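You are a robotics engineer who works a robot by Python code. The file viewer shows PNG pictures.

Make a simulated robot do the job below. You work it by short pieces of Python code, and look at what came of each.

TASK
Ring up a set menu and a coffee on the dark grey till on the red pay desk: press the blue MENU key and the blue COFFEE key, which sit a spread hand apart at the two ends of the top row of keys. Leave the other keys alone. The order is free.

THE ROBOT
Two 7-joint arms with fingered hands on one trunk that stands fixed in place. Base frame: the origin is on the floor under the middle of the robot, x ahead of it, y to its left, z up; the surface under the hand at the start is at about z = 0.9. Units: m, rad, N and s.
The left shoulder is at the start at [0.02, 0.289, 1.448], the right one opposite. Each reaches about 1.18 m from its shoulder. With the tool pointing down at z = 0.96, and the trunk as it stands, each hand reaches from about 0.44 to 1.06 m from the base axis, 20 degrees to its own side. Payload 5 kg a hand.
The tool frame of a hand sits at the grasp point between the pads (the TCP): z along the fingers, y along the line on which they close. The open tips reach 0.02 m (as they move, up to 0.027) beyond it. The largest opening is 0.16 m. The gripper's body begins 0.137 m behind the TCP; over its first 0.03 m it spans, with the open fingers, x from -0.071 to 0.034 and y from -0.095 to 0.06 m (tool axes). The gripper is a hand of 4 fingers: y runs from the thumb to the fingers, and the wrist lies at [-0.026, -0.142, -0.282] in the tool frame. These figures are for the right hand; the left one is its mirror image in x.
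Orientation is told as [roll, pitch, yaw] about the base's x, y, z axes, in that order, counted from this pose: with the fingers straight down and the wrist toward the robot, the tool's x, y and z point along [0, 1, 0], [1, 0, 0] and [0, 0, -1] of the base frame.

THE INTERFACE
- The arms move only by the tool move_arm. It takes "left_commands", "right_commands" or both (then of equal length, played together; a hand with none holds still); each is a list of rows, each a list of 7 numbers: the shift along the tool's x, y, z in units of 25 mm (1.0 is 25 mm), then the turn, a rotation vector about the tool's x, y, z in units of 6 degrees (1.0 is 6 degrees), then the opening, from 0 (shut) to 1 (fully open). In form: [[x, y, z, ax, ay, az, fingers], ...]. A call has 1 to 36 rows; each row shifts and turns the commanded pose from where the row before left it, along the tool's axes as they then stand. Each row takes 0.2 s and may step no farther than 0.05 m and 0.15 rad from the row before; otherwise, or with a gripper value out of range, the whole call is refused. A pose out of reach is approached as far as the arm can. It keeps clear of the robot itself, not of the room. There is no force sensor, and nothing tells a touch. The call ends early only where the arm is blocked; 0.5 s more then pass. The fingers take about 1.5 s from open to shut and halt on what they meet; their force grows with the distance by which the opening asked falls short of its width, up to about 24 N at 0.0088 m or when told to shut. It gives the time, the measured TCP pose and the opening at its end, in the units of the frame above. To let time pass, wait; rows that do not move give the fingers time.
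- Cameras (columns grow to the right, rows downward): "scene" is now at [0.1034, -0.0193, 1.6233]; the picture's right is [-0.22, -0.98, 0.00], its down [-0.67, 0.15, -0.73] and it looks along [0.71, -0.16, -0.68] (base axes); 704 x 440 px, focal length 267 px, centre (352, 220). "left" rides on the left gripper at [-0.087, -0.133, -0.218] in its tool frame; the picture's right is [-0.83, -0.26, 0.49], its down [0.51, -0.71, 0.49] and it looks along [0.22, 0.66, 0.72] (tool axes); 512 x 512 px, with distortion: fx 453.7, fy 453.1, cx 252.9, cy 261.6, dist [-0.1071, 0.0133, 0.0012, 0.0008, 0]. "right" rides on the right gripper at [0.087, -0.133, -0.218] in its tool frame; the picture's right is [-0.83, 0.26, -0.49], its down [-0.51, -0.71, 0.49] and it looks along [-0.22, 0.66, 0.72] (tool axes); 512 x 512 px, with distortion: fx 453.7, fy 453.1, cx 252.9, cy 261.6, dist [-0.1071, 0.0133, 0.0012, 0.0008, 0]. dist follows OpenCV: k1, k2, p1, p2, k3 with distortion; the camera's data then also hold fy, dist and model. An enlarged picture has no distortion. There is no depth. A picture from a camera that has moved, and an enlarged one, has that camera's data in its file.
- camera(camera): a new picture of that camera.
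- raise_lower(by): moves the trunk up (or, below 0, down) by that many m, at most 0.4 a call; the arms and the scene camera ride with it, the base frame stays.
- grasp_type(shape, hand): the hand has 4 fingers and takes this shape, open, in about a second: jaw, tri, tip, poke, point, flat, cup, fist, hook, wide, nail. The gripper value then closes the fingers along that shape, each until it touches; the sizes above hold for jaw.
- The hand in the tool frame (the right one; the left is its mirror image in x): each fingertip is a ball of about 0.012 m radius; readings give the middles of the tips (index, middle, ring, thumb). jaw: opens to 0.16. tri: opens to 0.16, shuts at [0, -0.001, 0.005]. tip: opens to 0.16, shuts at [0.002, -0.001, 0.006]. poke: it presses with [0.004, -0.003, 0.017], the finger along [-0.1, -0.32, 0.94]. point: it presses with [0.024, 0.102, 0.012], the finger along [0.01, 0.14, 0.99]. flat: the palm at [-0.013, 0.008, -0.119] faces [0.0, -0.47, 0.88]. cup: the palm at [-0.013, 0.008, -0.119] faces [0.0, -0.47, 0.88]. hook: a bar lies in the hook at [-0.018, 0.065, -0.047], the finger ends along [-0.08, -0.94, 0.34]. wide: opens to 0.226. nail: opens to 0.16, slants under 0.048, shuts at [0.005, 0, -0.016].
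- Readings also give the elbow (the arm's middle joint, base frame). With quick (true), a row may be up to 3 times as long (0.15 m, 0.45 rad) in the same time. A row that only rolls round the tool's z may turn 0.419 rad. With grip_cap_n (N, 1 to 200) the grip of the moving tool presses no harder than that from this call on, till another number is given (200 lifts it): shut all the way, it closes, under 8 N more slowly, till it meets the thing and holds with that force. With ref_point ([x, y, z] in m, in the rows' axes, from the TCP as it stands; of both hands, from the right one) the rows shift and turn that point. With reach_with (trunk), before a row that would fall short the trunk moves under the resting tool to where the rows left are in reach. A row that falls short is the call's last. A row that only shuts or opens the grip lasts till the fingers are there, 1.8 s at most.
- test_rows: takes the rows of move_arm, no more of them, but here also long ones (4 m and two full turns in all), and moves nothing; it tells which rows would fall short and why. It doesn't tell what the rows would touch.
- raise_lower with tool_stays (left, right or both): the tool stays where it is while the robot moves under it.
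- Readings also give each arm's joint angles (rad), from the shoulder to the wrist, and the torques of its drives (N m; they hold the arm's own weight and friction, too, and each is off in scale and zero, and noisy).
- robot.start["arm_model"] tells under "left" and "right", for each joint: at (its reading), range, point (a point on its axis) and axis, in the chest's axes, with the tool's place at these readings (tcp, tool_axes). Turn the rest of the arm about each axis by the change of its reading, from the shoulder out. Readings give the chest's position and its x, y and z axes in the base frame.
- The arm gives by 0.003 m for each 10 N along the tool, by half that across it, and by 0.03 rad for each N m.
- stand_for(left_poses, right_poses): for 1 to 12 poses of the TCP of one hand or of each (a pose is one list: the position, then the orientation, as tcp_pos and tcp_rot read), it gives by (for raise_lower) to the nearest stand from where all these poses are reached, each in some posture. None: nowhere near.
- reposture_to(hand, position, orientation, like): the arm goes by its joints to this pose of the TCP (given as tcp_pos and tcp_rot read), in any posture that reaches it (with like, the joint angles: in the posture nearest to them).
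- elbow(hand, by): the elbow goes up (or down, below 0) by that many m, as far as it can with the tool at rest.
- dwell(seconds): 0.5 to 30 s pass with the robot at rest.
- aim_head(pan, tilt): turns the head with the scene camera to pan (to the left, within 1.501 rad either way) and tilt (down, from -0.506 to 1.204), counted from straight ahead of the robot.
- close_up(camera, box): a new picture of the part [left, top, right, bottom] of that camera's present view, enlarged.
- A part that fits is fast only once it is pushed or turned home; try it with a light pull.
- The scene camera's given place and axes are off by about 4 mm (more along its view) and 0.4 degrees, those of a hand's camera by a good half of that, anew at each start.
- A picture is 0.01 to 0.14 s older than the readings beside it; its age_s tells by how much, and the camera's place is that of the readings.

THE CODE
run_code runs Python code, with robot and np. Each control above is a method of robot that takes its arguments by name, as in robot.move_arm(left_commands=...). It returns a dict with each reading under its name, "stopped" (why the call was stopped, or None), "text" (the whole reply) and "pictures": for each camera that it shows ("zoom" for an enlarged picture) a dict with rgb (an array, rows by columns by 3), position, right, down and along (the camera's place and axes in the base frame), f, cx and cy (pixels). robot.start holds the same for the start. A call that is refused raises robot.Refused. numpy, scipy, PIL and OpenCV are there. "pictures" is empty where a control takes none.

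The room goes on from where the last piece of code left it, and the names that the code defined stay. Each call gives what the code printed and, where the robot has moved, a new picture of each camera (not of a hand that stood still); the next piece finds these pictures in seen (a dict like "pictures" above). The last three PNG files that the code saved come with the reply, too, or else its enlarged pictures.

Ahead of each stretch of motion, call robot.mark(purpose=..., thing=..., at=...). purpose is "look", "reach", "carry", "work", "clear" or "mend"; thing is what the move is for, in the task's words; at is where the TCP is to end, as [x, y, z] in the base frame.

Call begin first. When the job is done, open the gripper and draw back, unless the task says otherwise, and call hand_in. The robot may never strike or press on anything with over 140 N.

Request:
begin()

```text
The code runs in /workdir/runs/start0.
t: 0.0
left_tcp_pos: [0.7638, 0.2764, 1.3439]
left_tcp_rot: [0.0, 0.002, -0.001]
left_gripper_width: 0.1595
left_shape: jaw
left_fingertips: [[-0.0111, 0.0906, 0.0051], [0.0191, 0.0923, 0.0058], [0.0483, 0.0921, 0.0], [-0.0005, -0.0924, 0.0038]]
left_joint angles: [2.683, 0.028, -0.005, 1.707, -0.026, -0.325, -0.003]
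left_joint torques: [39.63, 0.05, 1.33, -17.38, -0.13, 4.22, -0.13]
left_elbow: [0.2499, 0.3012, 1.8352]
right_tcp_pos: [0.6272, -0.3487, 1.3593]
right_tcp_rot: [0.002, 0.003, 0.003]
right_gripper_width: 0.1598
right_shape: jaw
right_fingertips: [[0.0114, 0.0912, 0.0043], [-0.0187, 0.0919, 0.0065], [-0.0473, 0.0923, 0.0005], [0.0006, -0.0936, 0.0034]]
right_joint angles: [2.971, 0.187, -0.08, 2.061, -0.274, -0.251, 0.075]
right_joint torques: [34.11, -9.49, 5.41, -18.43, 0.26, 3.32, 0.56]
right_elbow: [0.1273, -0.3782, 1.8762]
trunk travel left (down, up): [-0.45, 0.24]
chest position: [0.0113, -0.0007, 1.4476]
chest axes: [[1.0, -0.0002, -0.0068], [0.0002, 1.0, 0.0006], [0.0068, -0.0006, 1.0]]
head pan, tilt: [-0.22, 0.745]
at 0 s; pictures: scene, right, left
```

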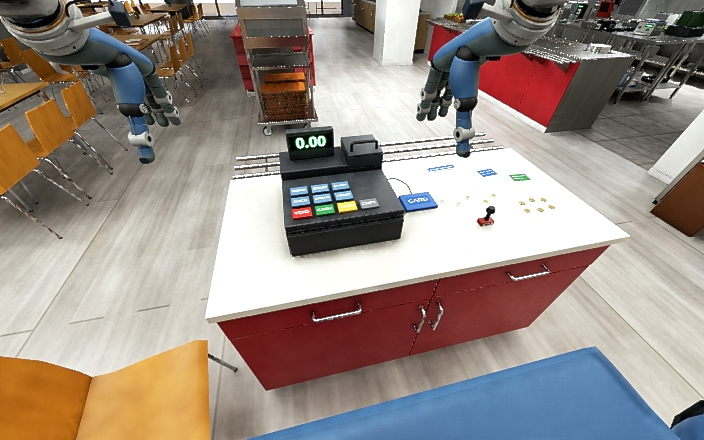

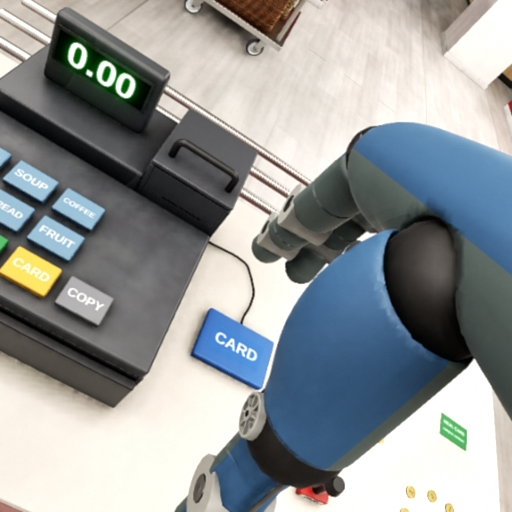

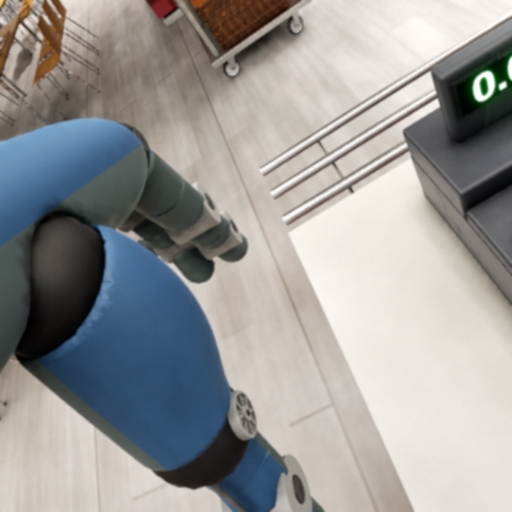

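```python
from PIL import Image
import json
print(robot.start.keys())
for k,p in robot.start['pictures'].items():
    print(k,{a:(b if a!='rgb' else b.shape) for a,b in p.items()})
z1=robot.close_up(camera='scene',box=[270,160,390,235])
z2=robot.close_up(camera='right',box=[0,130,200,330])
z3=robot.close_up(camera='scene',box=[240,110,460,270])
for z in (z1,z2,z3):
    print({a:(b if a!='rgb' else b.shape) for a,b in z['pictures']['zoom'].items()})
print(robot.start['arm_model'])
```

```text
dict_keys(['stopped', 'text', 't', 'left_tcp_pos', 'left_tcp_rot', 'left_gripper_width', 'left_shape', 'left_fingertips', 'left_joint angles', 'left_joint torques', 'left_elbow', 'right_tcp_pos', 'right_tcp_rot', 'right_gripper_width', 'right_shape', 'right_fingertips', 'right_joint angles', 'right_joint torques', 'right_elbow', 'trunk travel left (down, up)', 'chest position', 'chest axes', 'head pan, tilt', 'pictures', 'arm_model'])
scene {'position': array([ 0.1034, -0.0193,  1.6233]), 'right': array([-2.178e-01, -9.760e-01,  9.000e-04]), 'down': array([-0.6665,  0.148 , -0.7307]), 'along': array([ 0.713 , -0.1597, -0.6827]), 'f': 267.0, 'cx': 352.0, 'cy': 220.0, 'age_s': 0.047, 'rgb': (440, 704, 3)}
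right {'position': array([ 0.4945, -0.2612,  1.5772]), 'right': array([ 0.2584, -0.8353,  0.4853]), 'down': array([-0.7112, -0.5045, -0.4896]), 'along': array([ 0.6538, -0.2186, -0.7244]), 'f': 453.7, 'cx': 252.9, 'cy': 261.6, 'fy': 453.1, 'dist': array([-0.1071,  0.0133,  0.0012,  0.0008,  0.    ]), 'model': 'radial', 'age_s': 0.034, 'rgb': (512, 512, 3)}
left {'position': array([0.6319, 0.1893, 1.5628]), 'right': array([-0.2602, -0.8338, -0.487 ]), 'down': array([-0.7087,  0.5075, -0.4902]), 'along': array([ 0.6559,  0.2176, -0.7228]), 'f': 453.7, 'cx': 252.9, 'cy': 261.6, 'fy': 453.1, 'dist': array([-0.1071,  0.0133,  0.0012,  0.0008,  0.    ]), 'model': 'radial', 'age_s': 0.025, 'rgb': (512, 512, 3)}
{'position': array([ 0.1034, -0.0193,  1.6233]), 'right': array([-2.178e-01, -9.760e-01,  9.000e-04]), 'down': array([-0.6665,  0.148 , -0.7307]), 'along': array([ 0.713 , -0.1597, -0.6827]), 'f': 1566.6, 'cx': 481.1, 'cy': 352.0, 'age_s': 0.047, 'rgb': (440, 704, 3)}
{'position': array([ 0.4945, -0.2612,  1.5772]), 'right': array([ 0.2584, -0.8353,  0.4853]), 'down': array([-0.7112, -0.5045, -0.4896]), 'along': array([ 0.6538, -0.2186, -0.7244]), 'f': 1095.0, 'cx': 639.8, 'cy': 337.1, 'age_s': 0.034, 'rgb': (512, 512, 3)}
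{'position': array([ 0.1034, -0.0193,  1.6233]), 'right': array([-2.178e-01, -9.760e-01,  9.000e-04]), 'down': array([-0.6665,  0.148 , -0.7307]), 'along': array([ 0.713 , -0.1597, -0.6827]), 'f': 734.3, 'cx': 357.5, 'cy': 302.5, 'age_s': 0.047, 'rgb': (440, 704, 3)}
{'left': {'at': [2.68292, 0.02862, -0.00489, 1.70693, -0.02583, -0.32428, -0.00349], 'range': [[-1.15192, 2.96706], [-0.40143, 2.56563], [-2.56563, 2.56563], [0.03491, 2.51327], [-2.86234, 2.86234], [-2.00713, 2.00713], [-3.00197, 3.00197]], 'point': [[0.0101, 0.2091, 0.0009], [0.0101, 0.2899, 0.0008], [0.0686, 0.2938, 0.1215], [0.2364, 0.3031, 0.3879], [0.3656, 0.3042, 0.3434], [0.5991, 0.3043, 0.1876], [0.6327, 0.3043, 0.1441]], 'axis': [[0.0, -1.0, 0.0006], [-0.8996, 0.0003, 0.4367], [-0.4365, -0.0291, -0.8992], [-0.0168, 0.9996, -0.0242], [-0.832, -0.0006, 0.5548], [0.0025, -1.0, 0.0027], [-0.6118, 0.0006, 0.791]], 'slides': [False, False, False, False, False, False, False], 'tcp': [0.745, 0.2777, -0.0925], 'tool_axes': [[0.0003, 1.0, -0.0006], [0.9999, -0.0003, 0.0125], [0.0125, -0.0006, -0.9999]]}, 'right': {'at': [2.97038, 0.18762, -0.08011, 2.06193, -0.27437, -0.25203, 0.07418], 'range': [[-1.15192, 2.96706], [-0.40143, 2.56563], [-2.56563, 2.56563], [0.03491, 2.51327], [-2.86234, 2.86234], [-2.00713, 2.00713], [-3.00197, 3.00197]], 'point': [[0.0101, -0.2074, 0.0011], [0.0101, -0.2882, 0.0012], [0.0317, -0.3132, 0.1312], [0.116, -0.3741, 0.4285], [0.2412, -0.3787, 0.3741], [0.4627, -0.3735, 0.2018], [0.4963, -0.3735, 0.1582]], 'axis': [[0.0, -1.0, 0.0006], [0.9865, -0.0001, -0.1637], [0.1608, -0.1859, 0.9693], [0.1094, 0.9794, 0.1697], [0.7891, 0.0183, -0.614], [0.0585, -0.9972, 0.0456], [0.6117, -0.0002, -0.7911]], 'slides': [False, False, False, False, False, False, False], 'tcp': [0.6086, -0.3472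, -0.0784], 'tool_axes': [[0.0001, 1.0, -0.0002], [0.9999, -0.0001, 0.0125], [0.0125, -0.0002, -0.9999]]}}
at 0 s; pictures: 002_zoom.png, 003_zoom.png, 004_zoom.png
```

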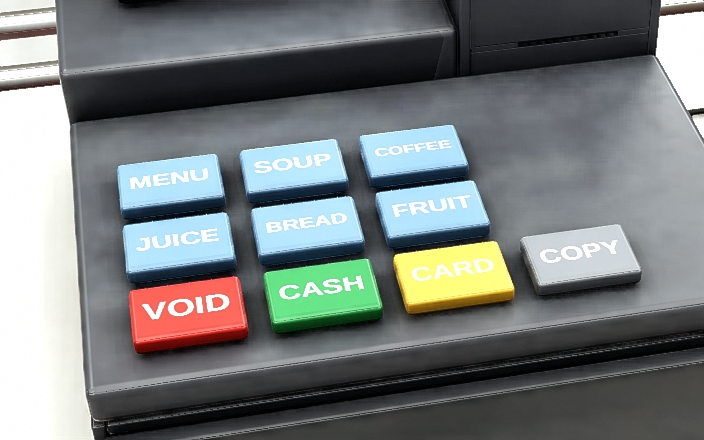

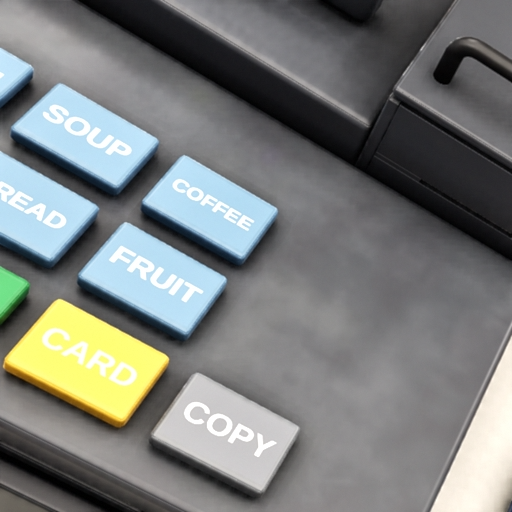

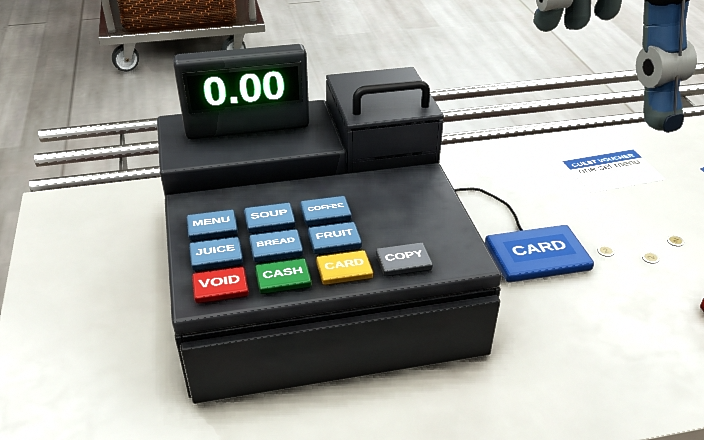

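```python
Z1=z1['pictures']['zoom'];Z2=z2['pictures']['zoom'];Z3=z3['pictures']['zoom']
Image.fromarray(Z1['rgb']).crop((100,100,660,380)).resize((1680,840),Image.BICUBIC).save('a.png')
Image.fromarray(Z2['rgb']).crop((0,30,340,510)).resize((850,1200),Image.BICUBIC).save('b.png')
```

```text
at 0 s; pictures: a.png, b.png
```

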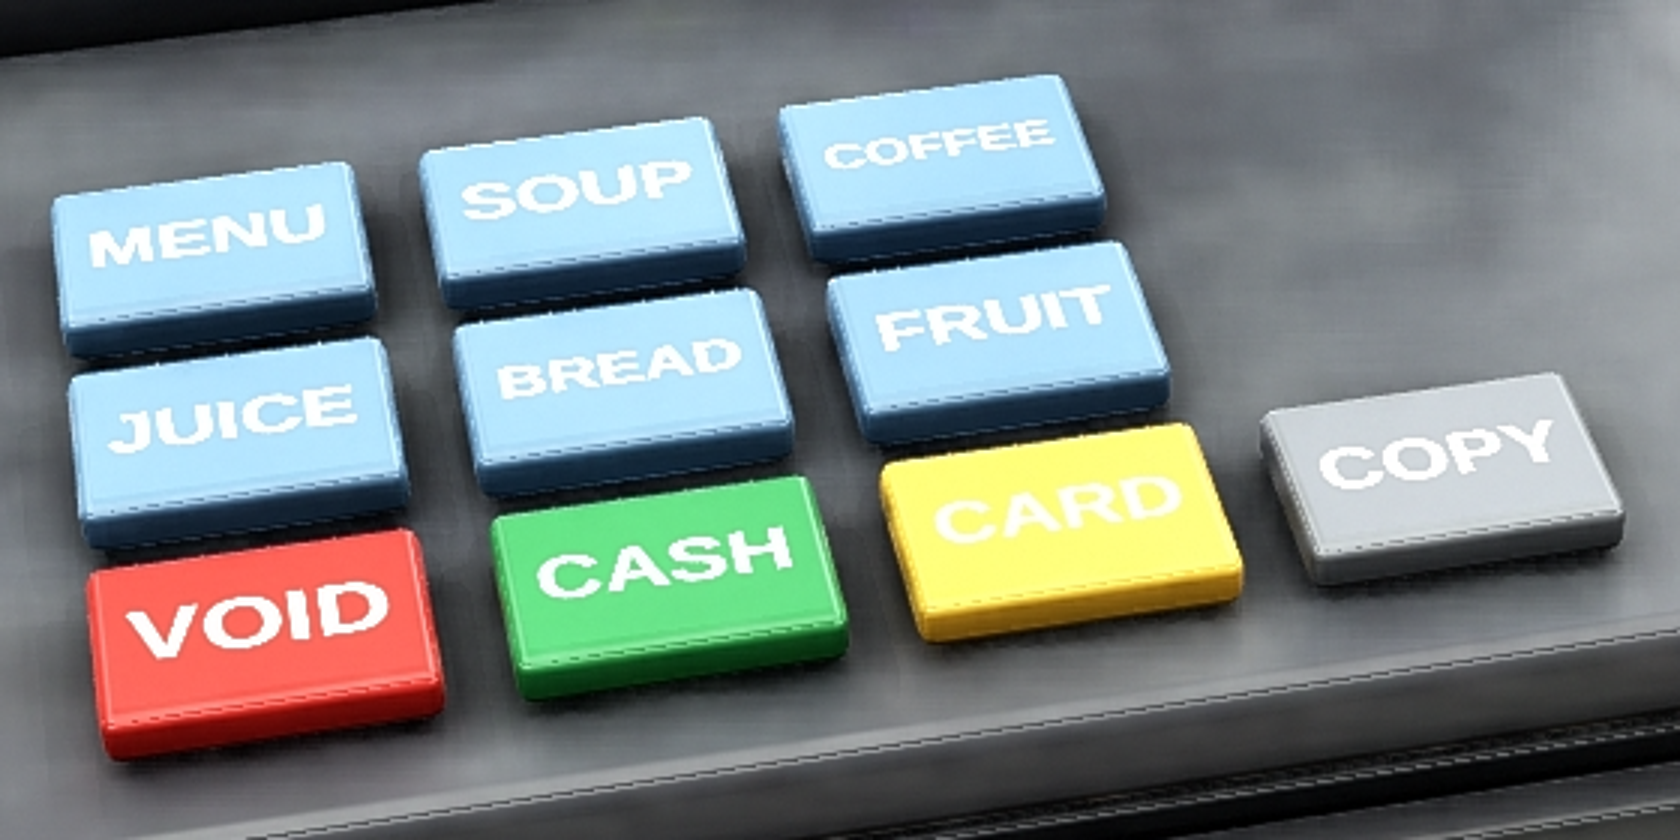

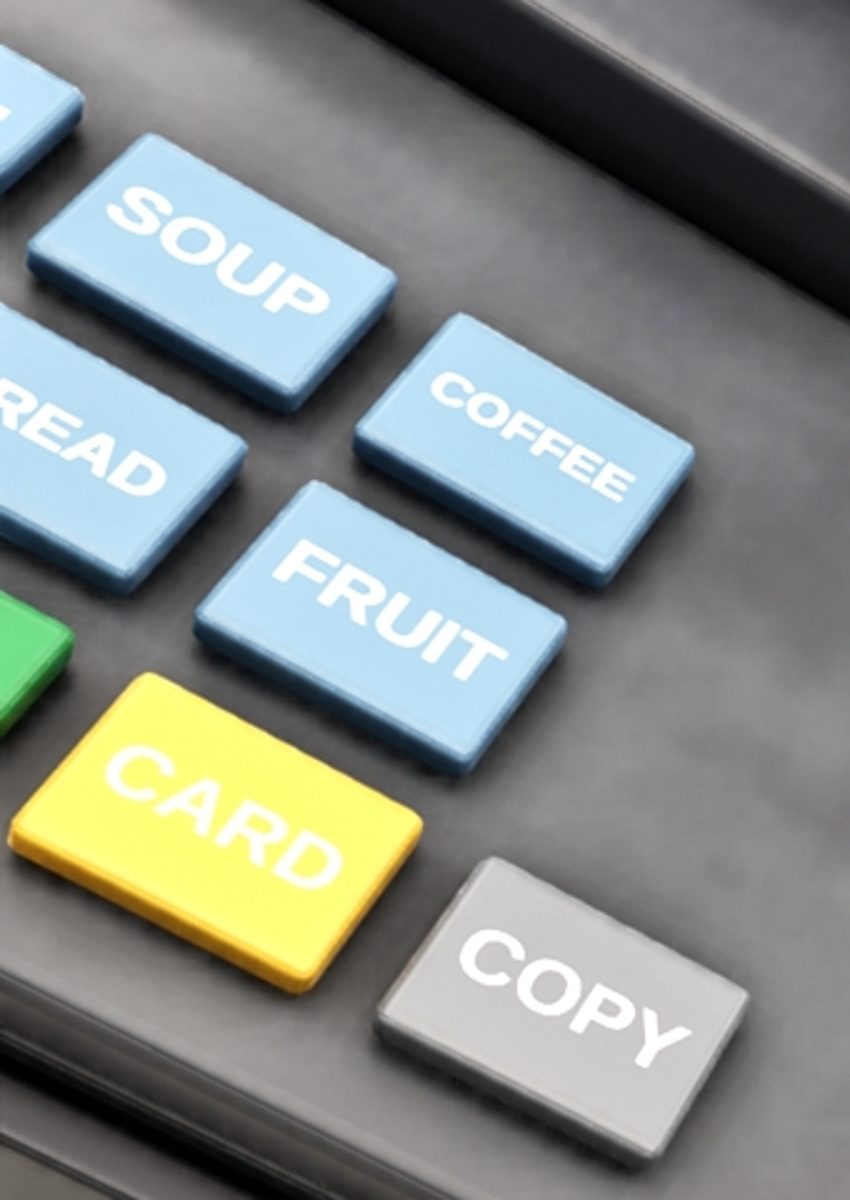

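```python
def ray(P,u,v):
    d=P['along']+P['right']*(u-P['cx'])/P['f']+P['down']*(v-P['cy'])/P.get('fy',P['f'])
    return np.array(P['position']),d/np.linalg.norm(d)
def tri(rs):
    A=np.zeros((3,3));b=np.zeros(3)
    for o,d in rs:
        M=np.eye(3)-np.outer(d,d);A+=M;b+=M@o
    x=np.linalg.solve(A,b)
    return x,[np.linalg.norm(np.cross(x-o,d)) for o,d in rs]
def proj(P,x):
    d=np.array(x)-P['position'];z=d@P['along']
    return np.array([P['cx']+P['f']*(d@P['right'])/z,P['cy']+P.get('fy',P['f'])*(d@P['down'])/z])
A={'MENU':[(52,195),(350,160),(376,283),(66,327)],
'SOUP':[(420,152),(710,115),(746,239),(445,281)],
'COFFEE':[(779,106),(1060,72),(1105,194),(814,235)],
'FRUIT':[(828,274),(1123,239),(1170,372),(866,416)],
'CARD':[(882,462),(1192,421),(1244,566),(925,614)],
'COPY':[(1263,411),(1561,371),(1625,512),(1316,557)]}
B={'SOUP':[(150,131),(399,275),(291,394),(27,246)],
'COFFEE':[(459,311),(697,448),(606,569),(355,429)],
'FRUIT':[(313,478),(569,622),(465,758),(194,611)],
'CARD':[(146,670),(425,818),(305,977),(9,827)],
'COPY':[(490,854),(751,995),(655,1153),(378,1010)]}
pa=lambda p:(100+p[0]/3,100+p[1]/3)
pb=lambda p:(p[0]/2.5,30+p[1]/2.5)
pts=[];K={}
for k in B:
    K[k]=[]
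    for a,b in zip(A[k],B[k]):
        x,e=tri([ray(Z1,*pa(a)),ray(Z2,*pb(b))]);pts.append(x);K[k].append(x)
        print(k,x.round(4),np.round(e,4))
    K[k]=np.array(K[k]);print(' centre',K[k].mean(0).round(4),np.linalg.norm(K[k][1]-K[k][0]),np.linalg.norm(K[k][2]-K[k][1]))
pts=np.array(pts);c=pts.mean(0);n=np.linalg.svd(pts-c)[2][2];n*=np.sign(n[2]);print(c,n,np.degrees(np.arccos(n[2])),((pts-c)@n).round(4))
def onpl(r,c=c,n=n):
    o,d=r;return o+d*((c-o)@n)/(d@n)
for k in A:
    q=np.array([onpl(ray(Z1,*pa(a))) for a in A[k]]);print(k,q.mean(0).round(4))
print(2*K['SOUP'].mean(0)-K['COFFEE'].mean(0))
```

```text
SOUP [ 0.9159 -0.0493  1.0453] [0.0032 0.0032]
SOUP [ 0.9147 -0.1098  1.0466] [0.0028 0.0028]
SOUP [ 0.8708 -0.1103  1.0466] [0.0025 0.0025]
SOUP [ 0.8724 -0.0493  1.0444] [0.0029 0.0029]
 centre [ 0.8935 -0.0797  1.0457] 0.060615966823531604 0.043937151715094165
COFFEE [ 0.9146 -0.1246  1.0466] [0.0029 0.0029]
COFFEE [ 0.9149 -0.1849  1.0464] [0.0026 0.0026]
COFFEE [ 0.8722 -0.185   1.0455] [0.0021 0.0021]
COFFEE [ 0.8729 -0.1244  1.0439] [0.0023 0.0023]
 centre [ 0.8937 -0.1548  1.0456] 0.060257877163307896 0.042713249776434925
FRUIT [ 0.8547 -0.1249  1.047 ] [0.003 0.003]
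FRUIT [ 0.8545 -0.1853  1.0466] [0.0025 0.0025]
FRUIT [ 0.8122 -0.1851  1.0454] [0.002 0.002]
FRUIT [ 0.8131 -0.1245  1.0439] [0.0022 0.0022]
 centre [ 0.8336 -0.1549  1.0457] 0.06042804376956516 0.04226254869809416
CARD [ 0.795  -0.1251  1.0462] [0.0029 0.0029]
CARD [ 0.7948 -0.1858  1.0464] [0.0023 0.0023]
CARD [ 0.7517 -0.1857  1.0458] [0.002 0.002]
CARD [ 0.752  -0.1251  1.0446] [0.0025 0.0025]
 centre [ 0.7734 -0.1554  1.0458] 0.06072090573922417 0.043134699429811865
COPY [ 0.7949 -0.2002  1.0463] [0.0025 0.0025]
COPY [ 0.7944 -0.2603  1.0466] [0.0023 0.0023]
COPY [ 0.7532 -0.2606  1.0445] [0.0017 0.0017]
COPY [ 0.7536 -0.2002  1.0437] [0.002 0.002]
 centre [ 0.774  -0.2303  1.0453] 0.060106387654801474 0.04123700887089919
[ 0.83362947 -0.1550143   1.04561842] [-0.01034951  0.00772516  0.9999166 ] 0.7399806020161307 [-0.0004  0.0005  0.001  -0.0008  0.0004 -0.0003 -0.0008 -0.0019  0.0014
  0.0006 -0.0003 -0.0013  0.0013  0.001   0.0008  0.      0.0007  0.0006
 -0.0011 -0.0014]
MENU [ 0.899  -0.0025  1.0451]
SOUP [ 0.8971 -0.078   1.0457]
COFFEE [ 0.8958 -0.1531  1.0462]
FRUIT [ 0.8364 -0.1534  1.0456]
CARD [ 0.7766 -0.154   1.045 ]
COPY [ 0.7756 -0.2288  1.0456]
[ 0.8932392  -0.00459582  1.0458707 ]
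at 0 s; pictures: none, as the robot has not moved
```

```python
z4=robot.close_up(camera='right',box=[0,0,270,270]);Z4=z4['pictures']['zoom']
z5=robot.close_up(camera='scene',box=[270,115,400,196]);Z5=z5['pictures']['zoom']
Image.fromarray(Z4['rgb']).resize((1024,1024),Image.BICUBIC).save('a.png')
Image.fromarray(Z5['rgb']).resize((1408,880),Image.BICUBIC).save('b.png')
print(Z5['rgb'].shape)
```

```text
(440, 704, 3)
at 0 s; pictures: a.png, b.png
```

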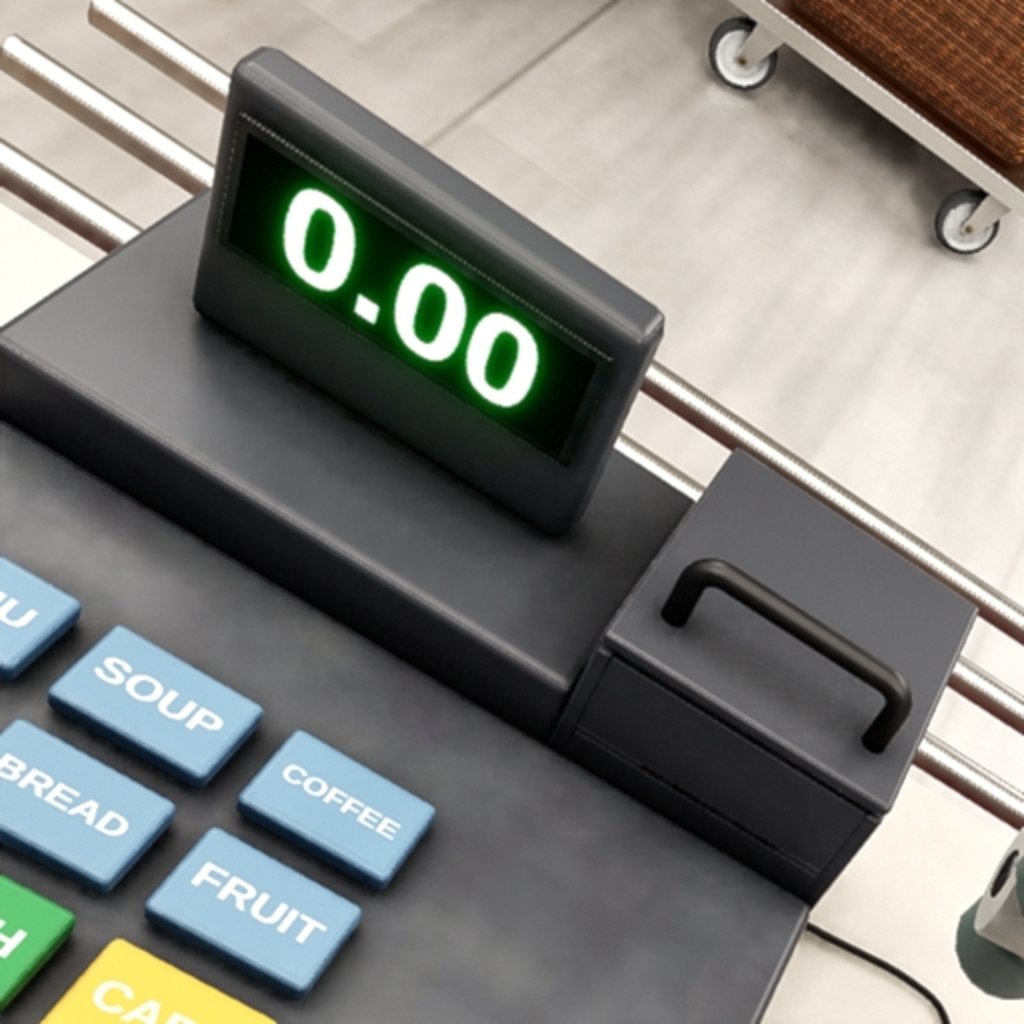

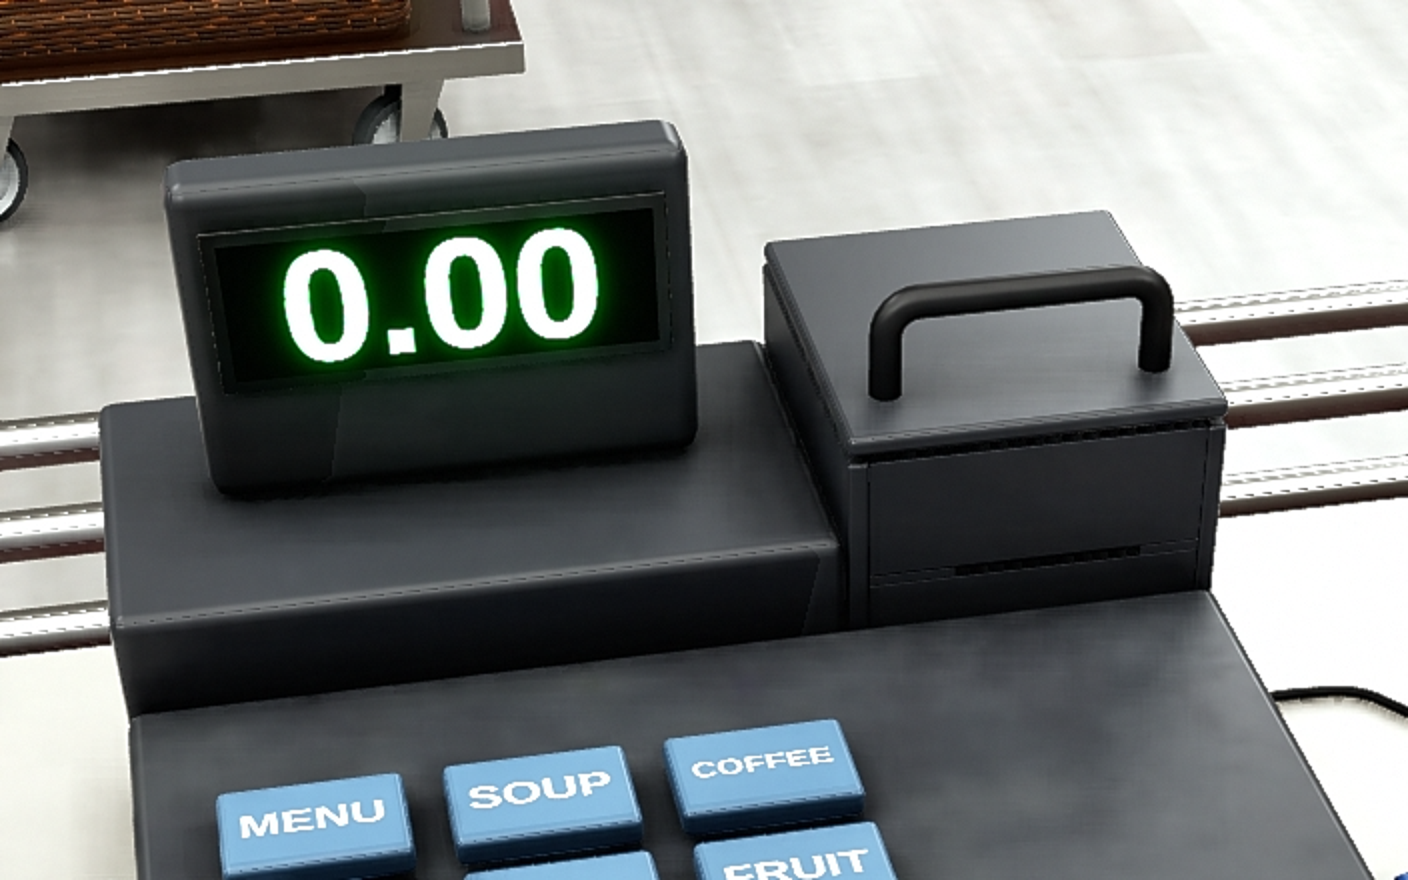

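```python
for nm,a,b in [('printer FL top',(851,445),(607,636)),('printer FR top',(1227,405),(889,808)),('printer BR',(1108,210),(979,610)),('deck R',(1211,590),(809,906)),('step R top',(836,541),(566,686)),('disp TR',(682,148),(650,332)),('disp TL',(172,192),(240,78)),('dot',(401,340),(367,308)),('handle',(885,397),(675,620)),('deck L printer',(848,629),(551,743))]:
    x,e=tri([ray(Z5,a[0]/2,a[1]/2),ray(Z4,b[0]/2,b[1]/2)]);print(nm,x.round(4),np.round(e,4))

from scipy.spatial.transform import Rotation as Rot
R0=np.array([[0,1,0],[1,0,0],[0,0,-1.]]).T
def Rof(rpy): return Rot.from_euler('xyz',rpy).as_matrix()@R0
def rows_to(p,R,targets,g):
    # targets: list of (pos,R)
    out=[]
    for q,Q in targets:
        d=R.T@(np.array(q)-p)/0.025
        w=Rot.from_matrix(R.T@Q).as_rotvec()/np.radians(6)
        out.append([*map(float,d),*map(float,w),g]);p=np.array(q);R=Q
    return out
p0=np.array(robot.start['right_tcp_pos']);Rr=Rof(robot.start['right_tcp_rot'])
tg=[([0.89,-0.159,1.13],R0),([0.897,-0.159,1.055],R0),([0.897,-0.159,1.11],R0),([0.897,-0.009,1.11],R0),([0.897,-0.009,1.055],R0)]
print(robot.test_rows(right_commands=rows_to(p0,Rr,tg,1.0))['text'])
```

```text
printer FL top [ 0.99   -0.2064  1.1071] [0.0028 0.0028]
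printer FR top [ 0.9907 -0.3434  1.1072] [0.0014 0.0014]
printer BR [ 1.1419 -0.3424  1.1103] [0.0025 0.0025]
deck R [ 0.9831 -0.341   1.0352] [0.0015 0.0015]
step R top [ 0.9896 -0.2005  1.0697] [0.0027 0.0027]
disp TR [ 1.0678 -0.1619  1.1863] [0.0012 0.0012]
disp TL [1.062  0.0109 1.186 ] [0.0055 0.0055]
dot [ 1.0556 -0.0579  1.1297] [0.0031 0.0031]
handle [ 1.0203 -0.2253  1.1073] [0.0027 0.0027]
deck L printer [ 0.9925 -0.2051  1.0302] [0.0026 0.0026]
every row is in reach
right fingertips at the last pose, as now bent (base frame): [[0.988, 0.001, 1.052], [0.989, -0.029, 1.051], [0.99, -0.058, 1.057], [0.804, -0.009, 1.054]]
at 0 s; pictures: scene
```

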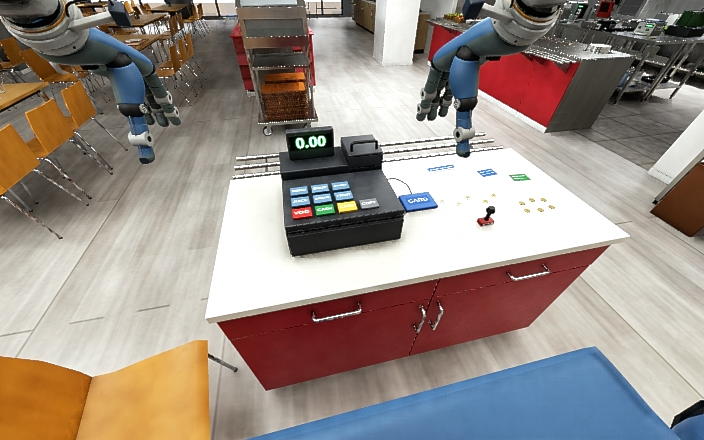

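```python
robot.mark(purpose='reach',thing='blue COFFEE key',at=[0.897,-0.159,1.10])
r=robot.grasp_type(shape='poke',hand='right');print(r['text'])
```

```text
t: 1.6
left_tcp_pos: [0.762, 0.2761, 1.3444]
left_tcp_rot: [0.002, 0.002, -0.001]
left_gripper_width: 0.1595
left_shape: jaw
left_fingertips: [[-0.0111, 0.0906, 0.0051], [0.0191, 0.0923, 0.0058], [0.0483, 0.0921, 0.0], [-0.0005, -0.0924, 0.0038]]
left_joint angles: [2.683, 0.028, -0.005, 1.707, -0.026, -0.326, -0.003]
left_joint torques: [39.57, 1.21, 1.1, -18.83, 0.03, 4.0, 0.16]
left_elbow: [0.2499, 0.3012, 1.8352]
right_tcp_pos: [0.6263, -0.3482, 1.3593]
right_tcp_rot: [0.0, 0.004, 0.003]
right_gripper_width: 0.0002
right_shape: poke
right_fingertips: [[0.0035, 0.0085, 0.0072], [-0.0162, -0.0057, -0.0648], [-0.0451, -0.011, -0.0827], [0.0187, -0.003, -0.056]]
right_joint angles: [2.971, 0.187, -0.079, 2.059, -0.274, -0.257, 0.073]
right_joint torques: [32.46, -8.24, 3.89, -16.77, 0.47, 3.27, 0.65]
right_elbow: [0.1273, -0.3782, 1.8762]
trunk travel left (down, up): [-0.45, 0.24]
chest position: [0.0109, -0.0006, 1.4476]
chest axes: [[1.0, 0.0, -0.0067], [0.0, 1.0, 0.0005], [0.0067, -0.0005, 1.0]]
head pan, tilt: [-0.22, 0.745]
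at 2 s; pictures: scene, right
```

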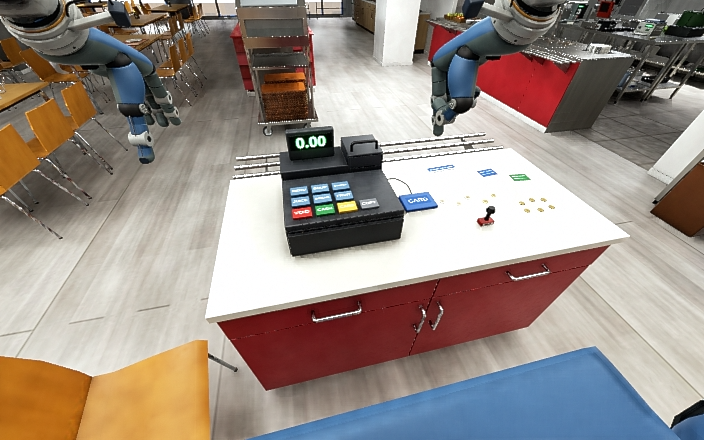

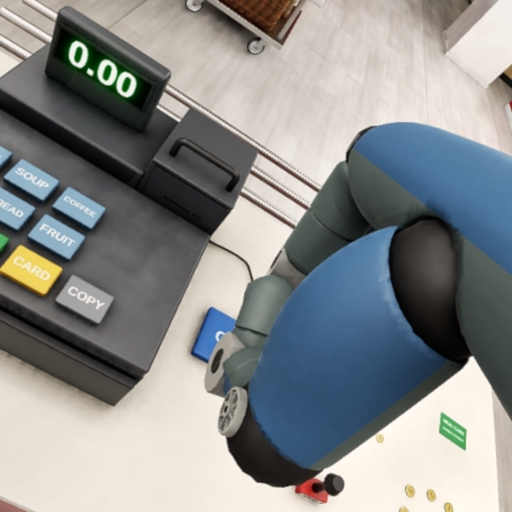

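```python
def pose(r): return np.array(r['right_tcp_pos']),Rof(r['right_tcp_rot'])
def bez(ctrl,n):
    ctrl=np.array(ctrl,float);s=np.linspace(0,1,400);P=[]
    for t in s:
        q=ctrl.copy()
        while len(q)>1:q=q[:-1]*(1-t)+q[1:]*t
        P.append(q[0])
    P=np.array(P);L=np.r_[0,np.cumsum(np.linalg.norm(np.diff(P,axis=0),axis=1))]
    u=np.arange(1,n+1)/n;u=0.35*u+0.65*(3*u**2-2*u**3)
    return np.array([np.interp(u*L[-1],L,P[:,i]) for i in range(3)]).T
p,R=pose(r)
hov=np.array([0.890,-0.1585,1.10])
path=bez([p,[0.86,-0.18,1.24],hov],14)
rows=rows_to(p,R0,[(q,R0) for q in path],1.0)
print(np.linalg.norm(np.array(rows)[:,:3],axis=1)*0.025)
robot.mark(purpose='reach',thing='blue COFFEE key',at=hov.tolist())
r=robot.move_arm(right_commands=rows);print(r['text'])
```

```text
[0.01477711 0.02208744 0.02817922 0.03305236 0.03670677 0.03914227
 0.04035863 0.04035559 0.039133   0.03669141 0.03303277 0.02816029
 0.02207503 0.01477269]
t: 5.7
left_tcp_pos: [0.763, 0.2785, 1.3434]
left_tcp_rot: [0.0, 0.004, -0.001]
left_gripper_width: 0.1595
left_shape: jaw
left_fingertips: [[-0.0111, 0.0906, 0.0051], [0.0191, 0.0923, 0.0058], [0.0483, 0.0921, 0.0], [-0.0005, -0.0924, 0.0038]]
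left_joint angles: [2.691, 0.028, -0.005, 1.716, -0.026, -0.323, -0.003]
left_joint torques: [39.51, 1.05, -0.42, -17.51, -0.22, 4.34, 0.12]
left_elbow: [0.2447, 0.3029, 1.8362]
right_tcp_pos: [0.8899, -0.1583, 1.1007]
right_tcp_rot: [0.0, 0.003, 0.003]
right_gripper_width: 0.0002
right_shape: poke
right_fingertips: [[0.005, 0.0012, 0.0048], [-0.0164, -0.0057, -0.0736], [-0.045, -0.0107, -0.0872], [0.0096, -0.0062, -0.0638]]
right_joint angles: [2.122, -0.176, 0.002, 1.307, -0.113, -0.166, 0.286]
right_joint torques: [57.51, 5.2, -1.58, -15.87, 0.13, 3.0, 0.55]
right_elbow: [0.4121, -0.2126, 1.65]
right joints allow a turn about the tool's z of: [0.349, -1.222]
trunk travel left (down, up): [-0.45, 0.24]
chest position: [0.0125, 0.0007, 1.446]
chest axes: [[1.0, 0.0, -0.0089], [0.0, 1.0, -0.0008], [0.0089, 0.0008, 1.0]]
head pan, tilt: [-0.22, 0.745]
at 6 s; pictures: scene, right
```

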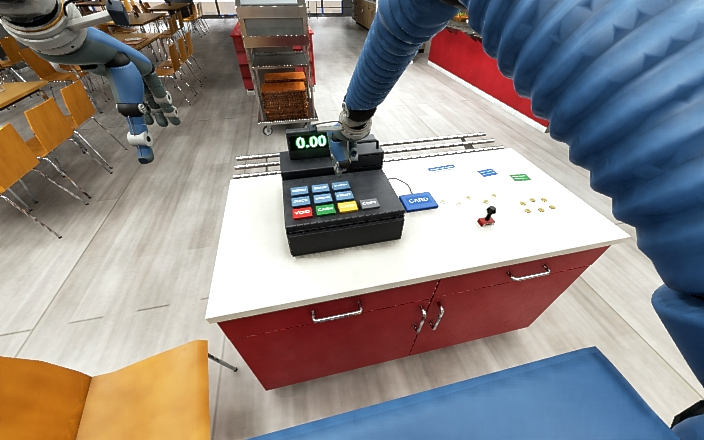

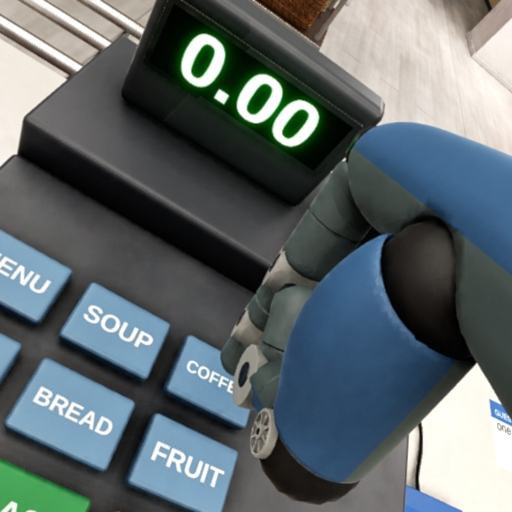

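```python
z6=robot.close_up(camera='right',box=[0,230,280,510]);Z6=z6['pictures']['zoom']
z7=robot.close_up(camera='scene',box=[280,125,400,215]);Z7=z7['pictures']['zoom']
import cv2
im=cv2.resize(Z6['rgb'],(1024,1024),interpolation=cv2.INTER_CUBIC)
for k in K:
    for x in K[k]:
        u=proj(Z6,x)*2;cv2.circle(im,(int(u[0]),int(u[1])),4,(255,0,0),-1)
p,R=pose(r);tip=p+R@np.array(r['right_fingertips'][0]);print(tip)
u=proj(Z6,tip)*2;cv2.circle(im,(int(u[0]),int(u[1])),4,(0,255,0),-1)
u=proj(Z6,[tip[0],tip[1],1.0456])*2;cv2.circle(im,(int(u[0]),int(u[1])),4,(255,255,0),-1)
Image.fromarray(im).save('a.png')
im=cv2.resize(Z7['rgb'],None,fx=2,fy=2,interpolation=cv2.INTER_CUBIC)
u=proj(Z7,tip)*2;cv2.circle(im,(int(u[0]),int(u[1])),4,(0,255,0),-1)
u=proj(Z7,[tip[0],tip[1],1.0456])*2;cv2.circle(im,(int(u[0]),int(u[1])),4,(255,255,0),-1)
Image.fromarray(im).save('b.png')
```

```text
[ 0.89107059 -0.15329647  1.09589642]
at 6 s; pictures: a.png, b.png
```

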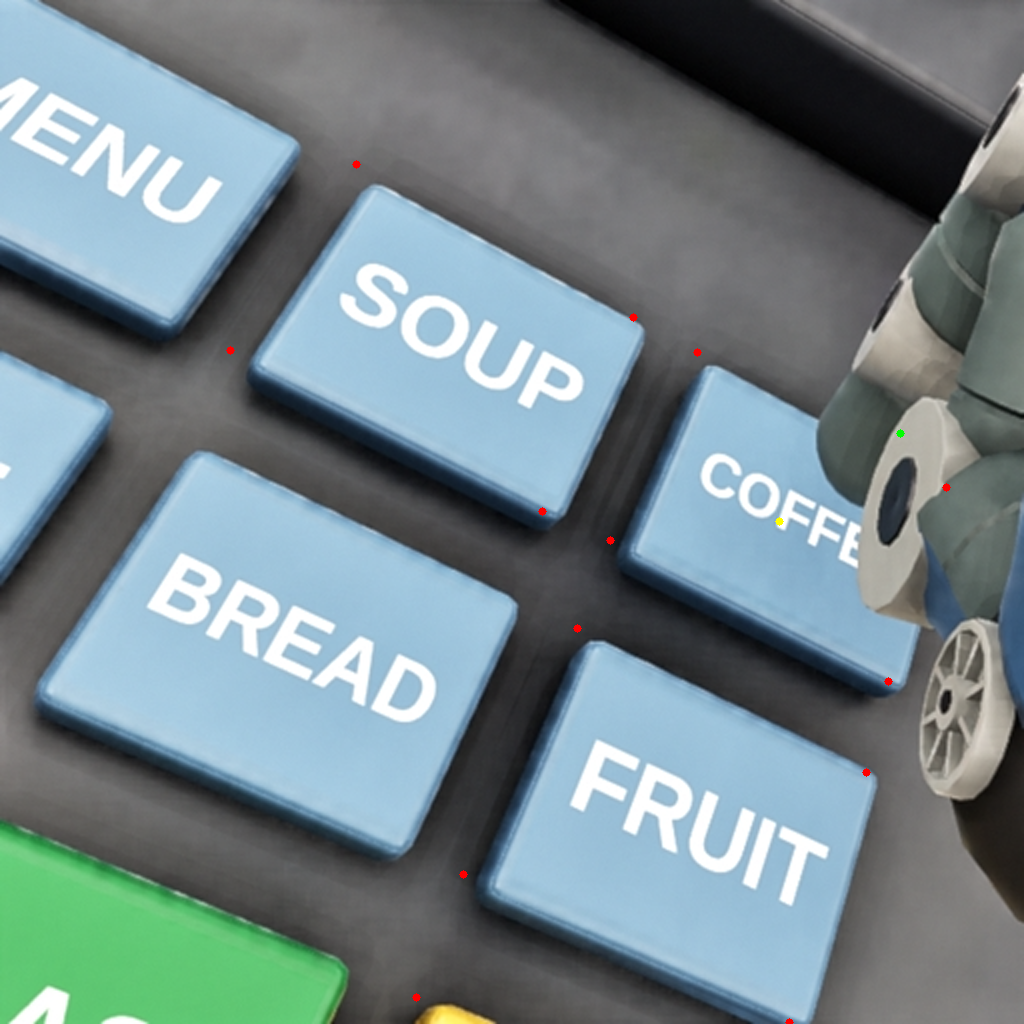

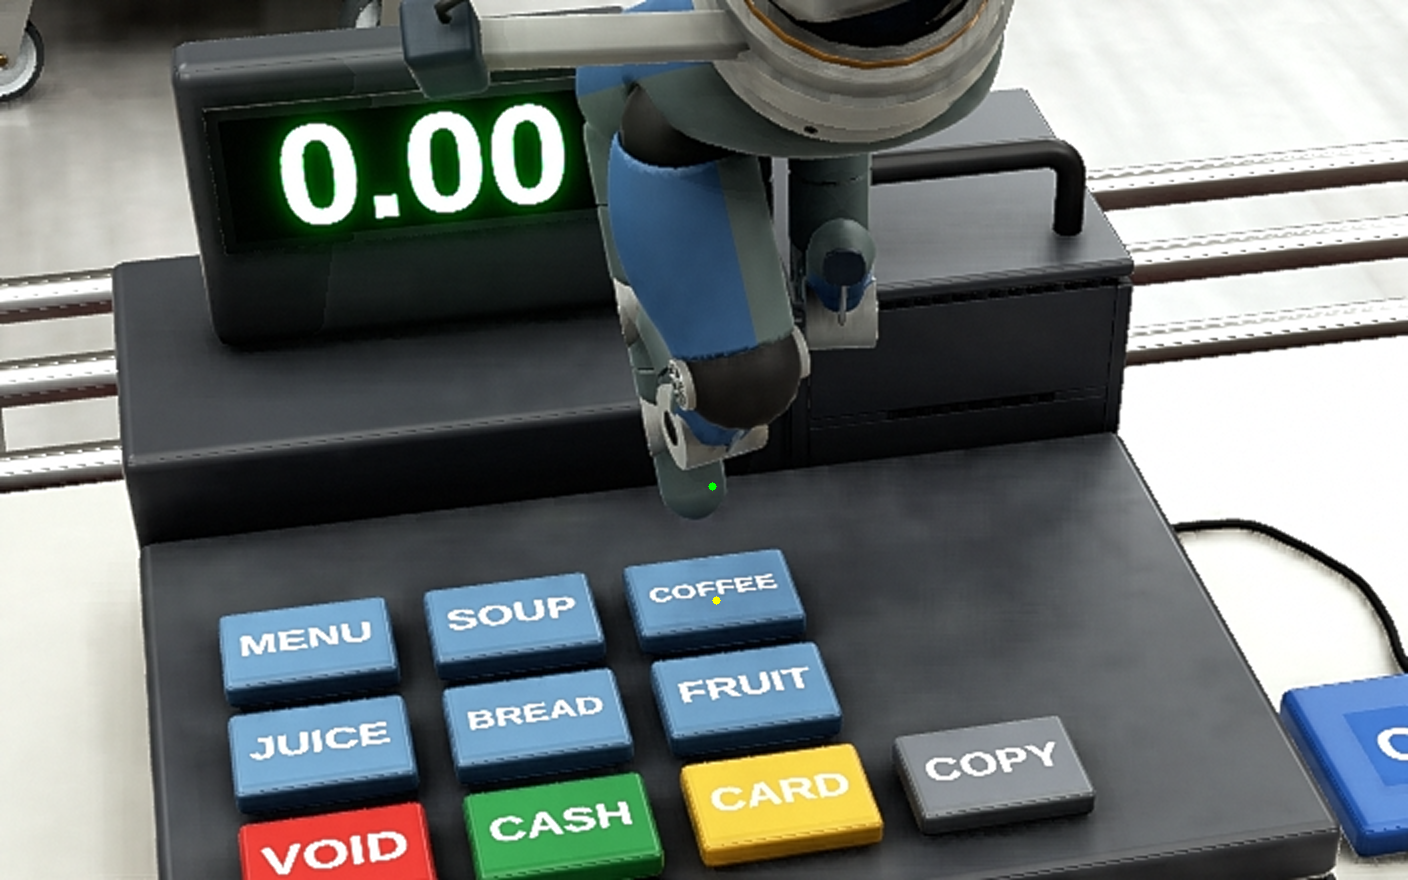

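```python
C={'SOUP':[(374,182),(647,326),(553,517),(249,367)],'FRUIT':[(589,638),(879,774),None,(479,886)],'COFFEE':[(706,363),None,(899,685),(620,552)]}
for k in C:
    for a,b,c_ in zip(A[k],B[k],C[k]):
        if c_ is None: continue
        r6=ray(Z6,c_[0]/2,c_[1]/2)
        x,e=tri([ray(Z2,*pb(b)),r6]);x2,e2=tri([ray(Z1,*pa(a)),r6]);x3,e3=tri([ray(Z1,*pa(a)),ray(Z2,*pb(b)),r6])
        print(k,x.round(4),round(e[0],4),'|',x2.round(4),round(e2[0],4),'|',x3.round(4))
for z in (1.036,1.040,1.0456):
    q=np.array([onpl(ray(Z6,a[0]/2,a[1]/2),np.array([0,0,z]),np.array([0,0,1.])) for a in C['SOUP']])
    q2=np.array([onpl(ray(Z6,a[0]/2,a[1]/2),np.array([0,0,z]),np.array([0,0,1.])) for a in [C['SOUP'][0],C['COFFEE'][0],C['FRUIT'][0]]])
    print(z,q.mean(0).round(4),np.linalg.norm(np.diff(q,axis=0),axis=1).round(4),np.linalg.norm(np.diff(q2,axis=0),axis=1).round(4))
```

```text
SOUP [ 0.9118 -0.0535  1.048 ] 0.0009 | [ 0.9124 -0.0505  1.05  ] 0.0035 | [ 0.9135 -0.0511  1.0474]
SOUP [ 0.913  -0.1125  1.0471] 0.001 | [ 0.911  -0.1098  1.0521] 0.0024 | [ 0.9128 -0.1109  1.0487]
SOUP [ 0.8707 -0.1122  1.045 ] 0.0008 | [ 0.8691 -0.11    1.0504] 0.0018 | [ 0.87   -0.111   1.0477]
SOUP [ 0.8698 -0.0529  1.0456] 0.001 | [ 0.8702 -0.0505  1.0481] 0.0032 | [ 0.8706 -0.051   1.0461]
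FRUIT [ 0.854  -0.1272  1.0453] 0.0007 | [ 0.852  -0.1242  1.0521] 0.002 | [ 0.8533 -0.1256  1.0487]
FRUIT [ 0.8545 -0.1876  1.0455] 0.0012 | [ 0.8533 -0.1844  1.0505] 0.0017 | [ 0.854  -0.1859  1.0478]
FRUIT [ 0.8117 -0.1269  1.0445] 0.0008 | [ 0.8115 -0.1246  1.0475] 0.0021 | [ 0.8118 -0.1254  1.0457]
COFFEE [ 0.9133 -0.127   1.0458] 0.0006 | [ 0.9091 -0.1236  1.0537] 0.002 | [ 0.9122 -0.1254  1.0489]
COFFEE [ 0.8718 -0.1869  1.045 ] 0.0009 | [ 0.8704 -0.1841  1.0493] 0.0014 | [ 0.8714 -0.1855  1.0468]
COFFEE [ 0.8713 -0.1266  1.0441] 0.0004 | [ 0.8694 -0.124   1.0491] 0.0018 | [ 0.8709 -0.1252  1.0461]
1.036 [ 0.8976 -0.0837  1.036 ] [0.0616 0.0453 0.0612] [0.0761 0.0615]
1.04 [ 0.8956 -0.0835  1.04  ] [0.0607 0.0447 0.0603] [0.0751 0.0607]
1.0456 [ 0.8928 -0.0833  1.0456] [0.0595 0.0438 0.0591] [0.0735 0.0595]
at 6 s; pictures: none, as the robot has not moved
```

```python
cmd=hov.copy()
tg=[[0.891,-0.1605,1.086],[0.8915,-0.1615,1.073],[0.8915,-0.1615,1.065],[0.8915,-0.1615,1.060],[0.8915,-0.1615,1.0565],[0.8915,-0.1615,1.054]]
robot.mark(purpose='work',thing='blue COFFEE key',at=tg[-1])
r=robot.move_arm(right_commands=rows_to(cmd,R0,[(q,R0) for q in tg],1.0));cmd=np.array(tg[-1])
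for k in ('stopped','right_tcp_pos','right_tcp_rot','right_fingertips','right_joint torques'):print(k,r[k])
z=robot.close_up(camera='scene',box=[275,120,395,215])
```

```text
stopped None
right_tcp_pos [0.8925, -0.1621, 1.0604]
right_tcp_rot [0.002, 0.001, 0.003]
right_fingertips [[0.0058, -0.0003, 0.0043], [-0.0164, -0.0057, -0.0736], [-0.045, -0.0107, -0.0872], [0.0096, -0.0062, -0.0638]]
right_joint torques [51.07, 2.72, -0.84, -14.11, 0.0, 2.64, 0.47]
at 7 s; pictures: scene, right, 016_zoom.png
```

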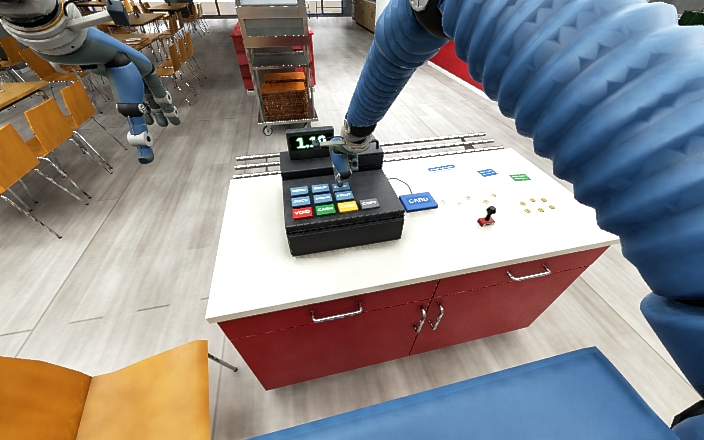

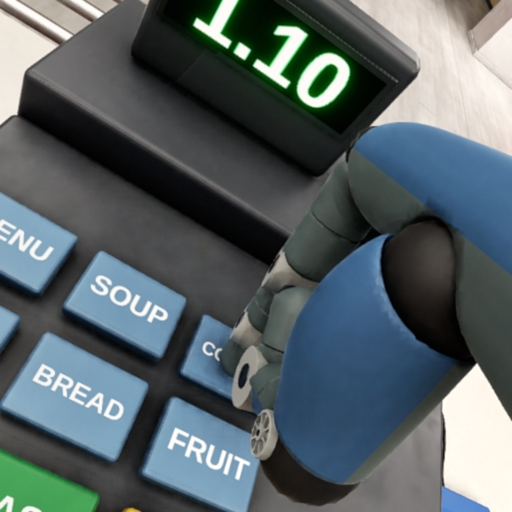

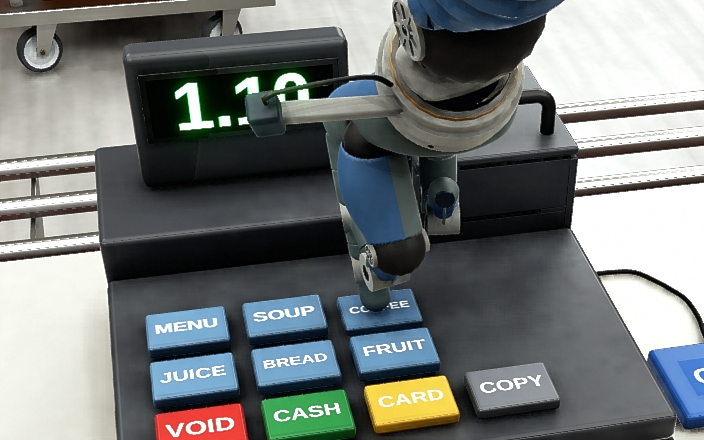

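```python
ym=-0.0115
tg=[[0.8915,-0.1615,1.066],[0.8915,-0.1605,1.083],[0.8915,-0.147,1.099],[0.8915,-0.119,1.107],[0.892,-0.086,1.109],[0.892,-0.054,1.107],[0.892,-0.028,1.101],[0.892,-0.015,1.093],[0.892,ym,1.085]]
tp=[[0.892,ym,1.073],[0.892,ym,1.065],[0.892,ym,1.060],[0.892,ym,1.0565],[0.892,ym,1.054]]
rows=rows_to(cmd,R0,[(q,R0) for q in tg],1.0)
t=robot.test_rows(right_commands=rows)['text'];print(t)
assert 'every row is in reach' in t
robot.mark(purpose='reach',thing='blue MENU key',at=tg[-1])
r=robot.move_arm(right_commands=rows);cmd=np.array(tg[-1])
for k in ('stopped','right_tcp_pos','right_tcp_rot','right_joint angles'):print(k,r[k])
if r['stopped'] is None and np.linalg.norm(np.array(r['right_tcp_pos'])-cmd)<0.004:
    robot.mark(purpose='work',thing='blue MENU key',at=tp[-1])
    r=robot.move_arm(right_commands=rows_to(cmd,R0,[(q,R0) for q in tp],1.0));cmd=np.array(tp[-1])
    for k in ('stopped','right_tcp_pos','right_tcp_rot','right_fingertips','right_joint torques'):print(k,r[k])
z=robot.close_up(camera='scene',box=[265,120,385,215])
```

```text
every row is in reach
right fingertips at the last pose, as now bent (base frame): [[0.891, -0.005, 1.082], [0.886, -0.027, 1.16], [0.88, -0.056, 1.174], [0.885, -0.001, 1.151]]
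stopped None
right_tcp_pos [0.893, -0.0125, 1.0867]
right_tcp_rot [-0.002, 0.003, -0.002]
right_joint angles [2.044, -0.421, -0.051, 1.126, -0.082, -0.284, 0.503]
stopped None
right_tcp_pos [0.8932, -0.0108, 1.0603]
right_tcp_rot [0.001, -0.003, 0.0]
right_fingertips [[0.0048, 0.0014, 0.0048], [-0.0164, -0.0057, -0.0736], [-0.045, -0.0107, -0.0872], [0.0102, -0.0059, -0.0639]]
right_joint torques [47.94, 7.77, -4.61, -12.86, -0.23, 1.69, 0.31]
at 11 s; pictures: scene, right, 021_zoom.png
```

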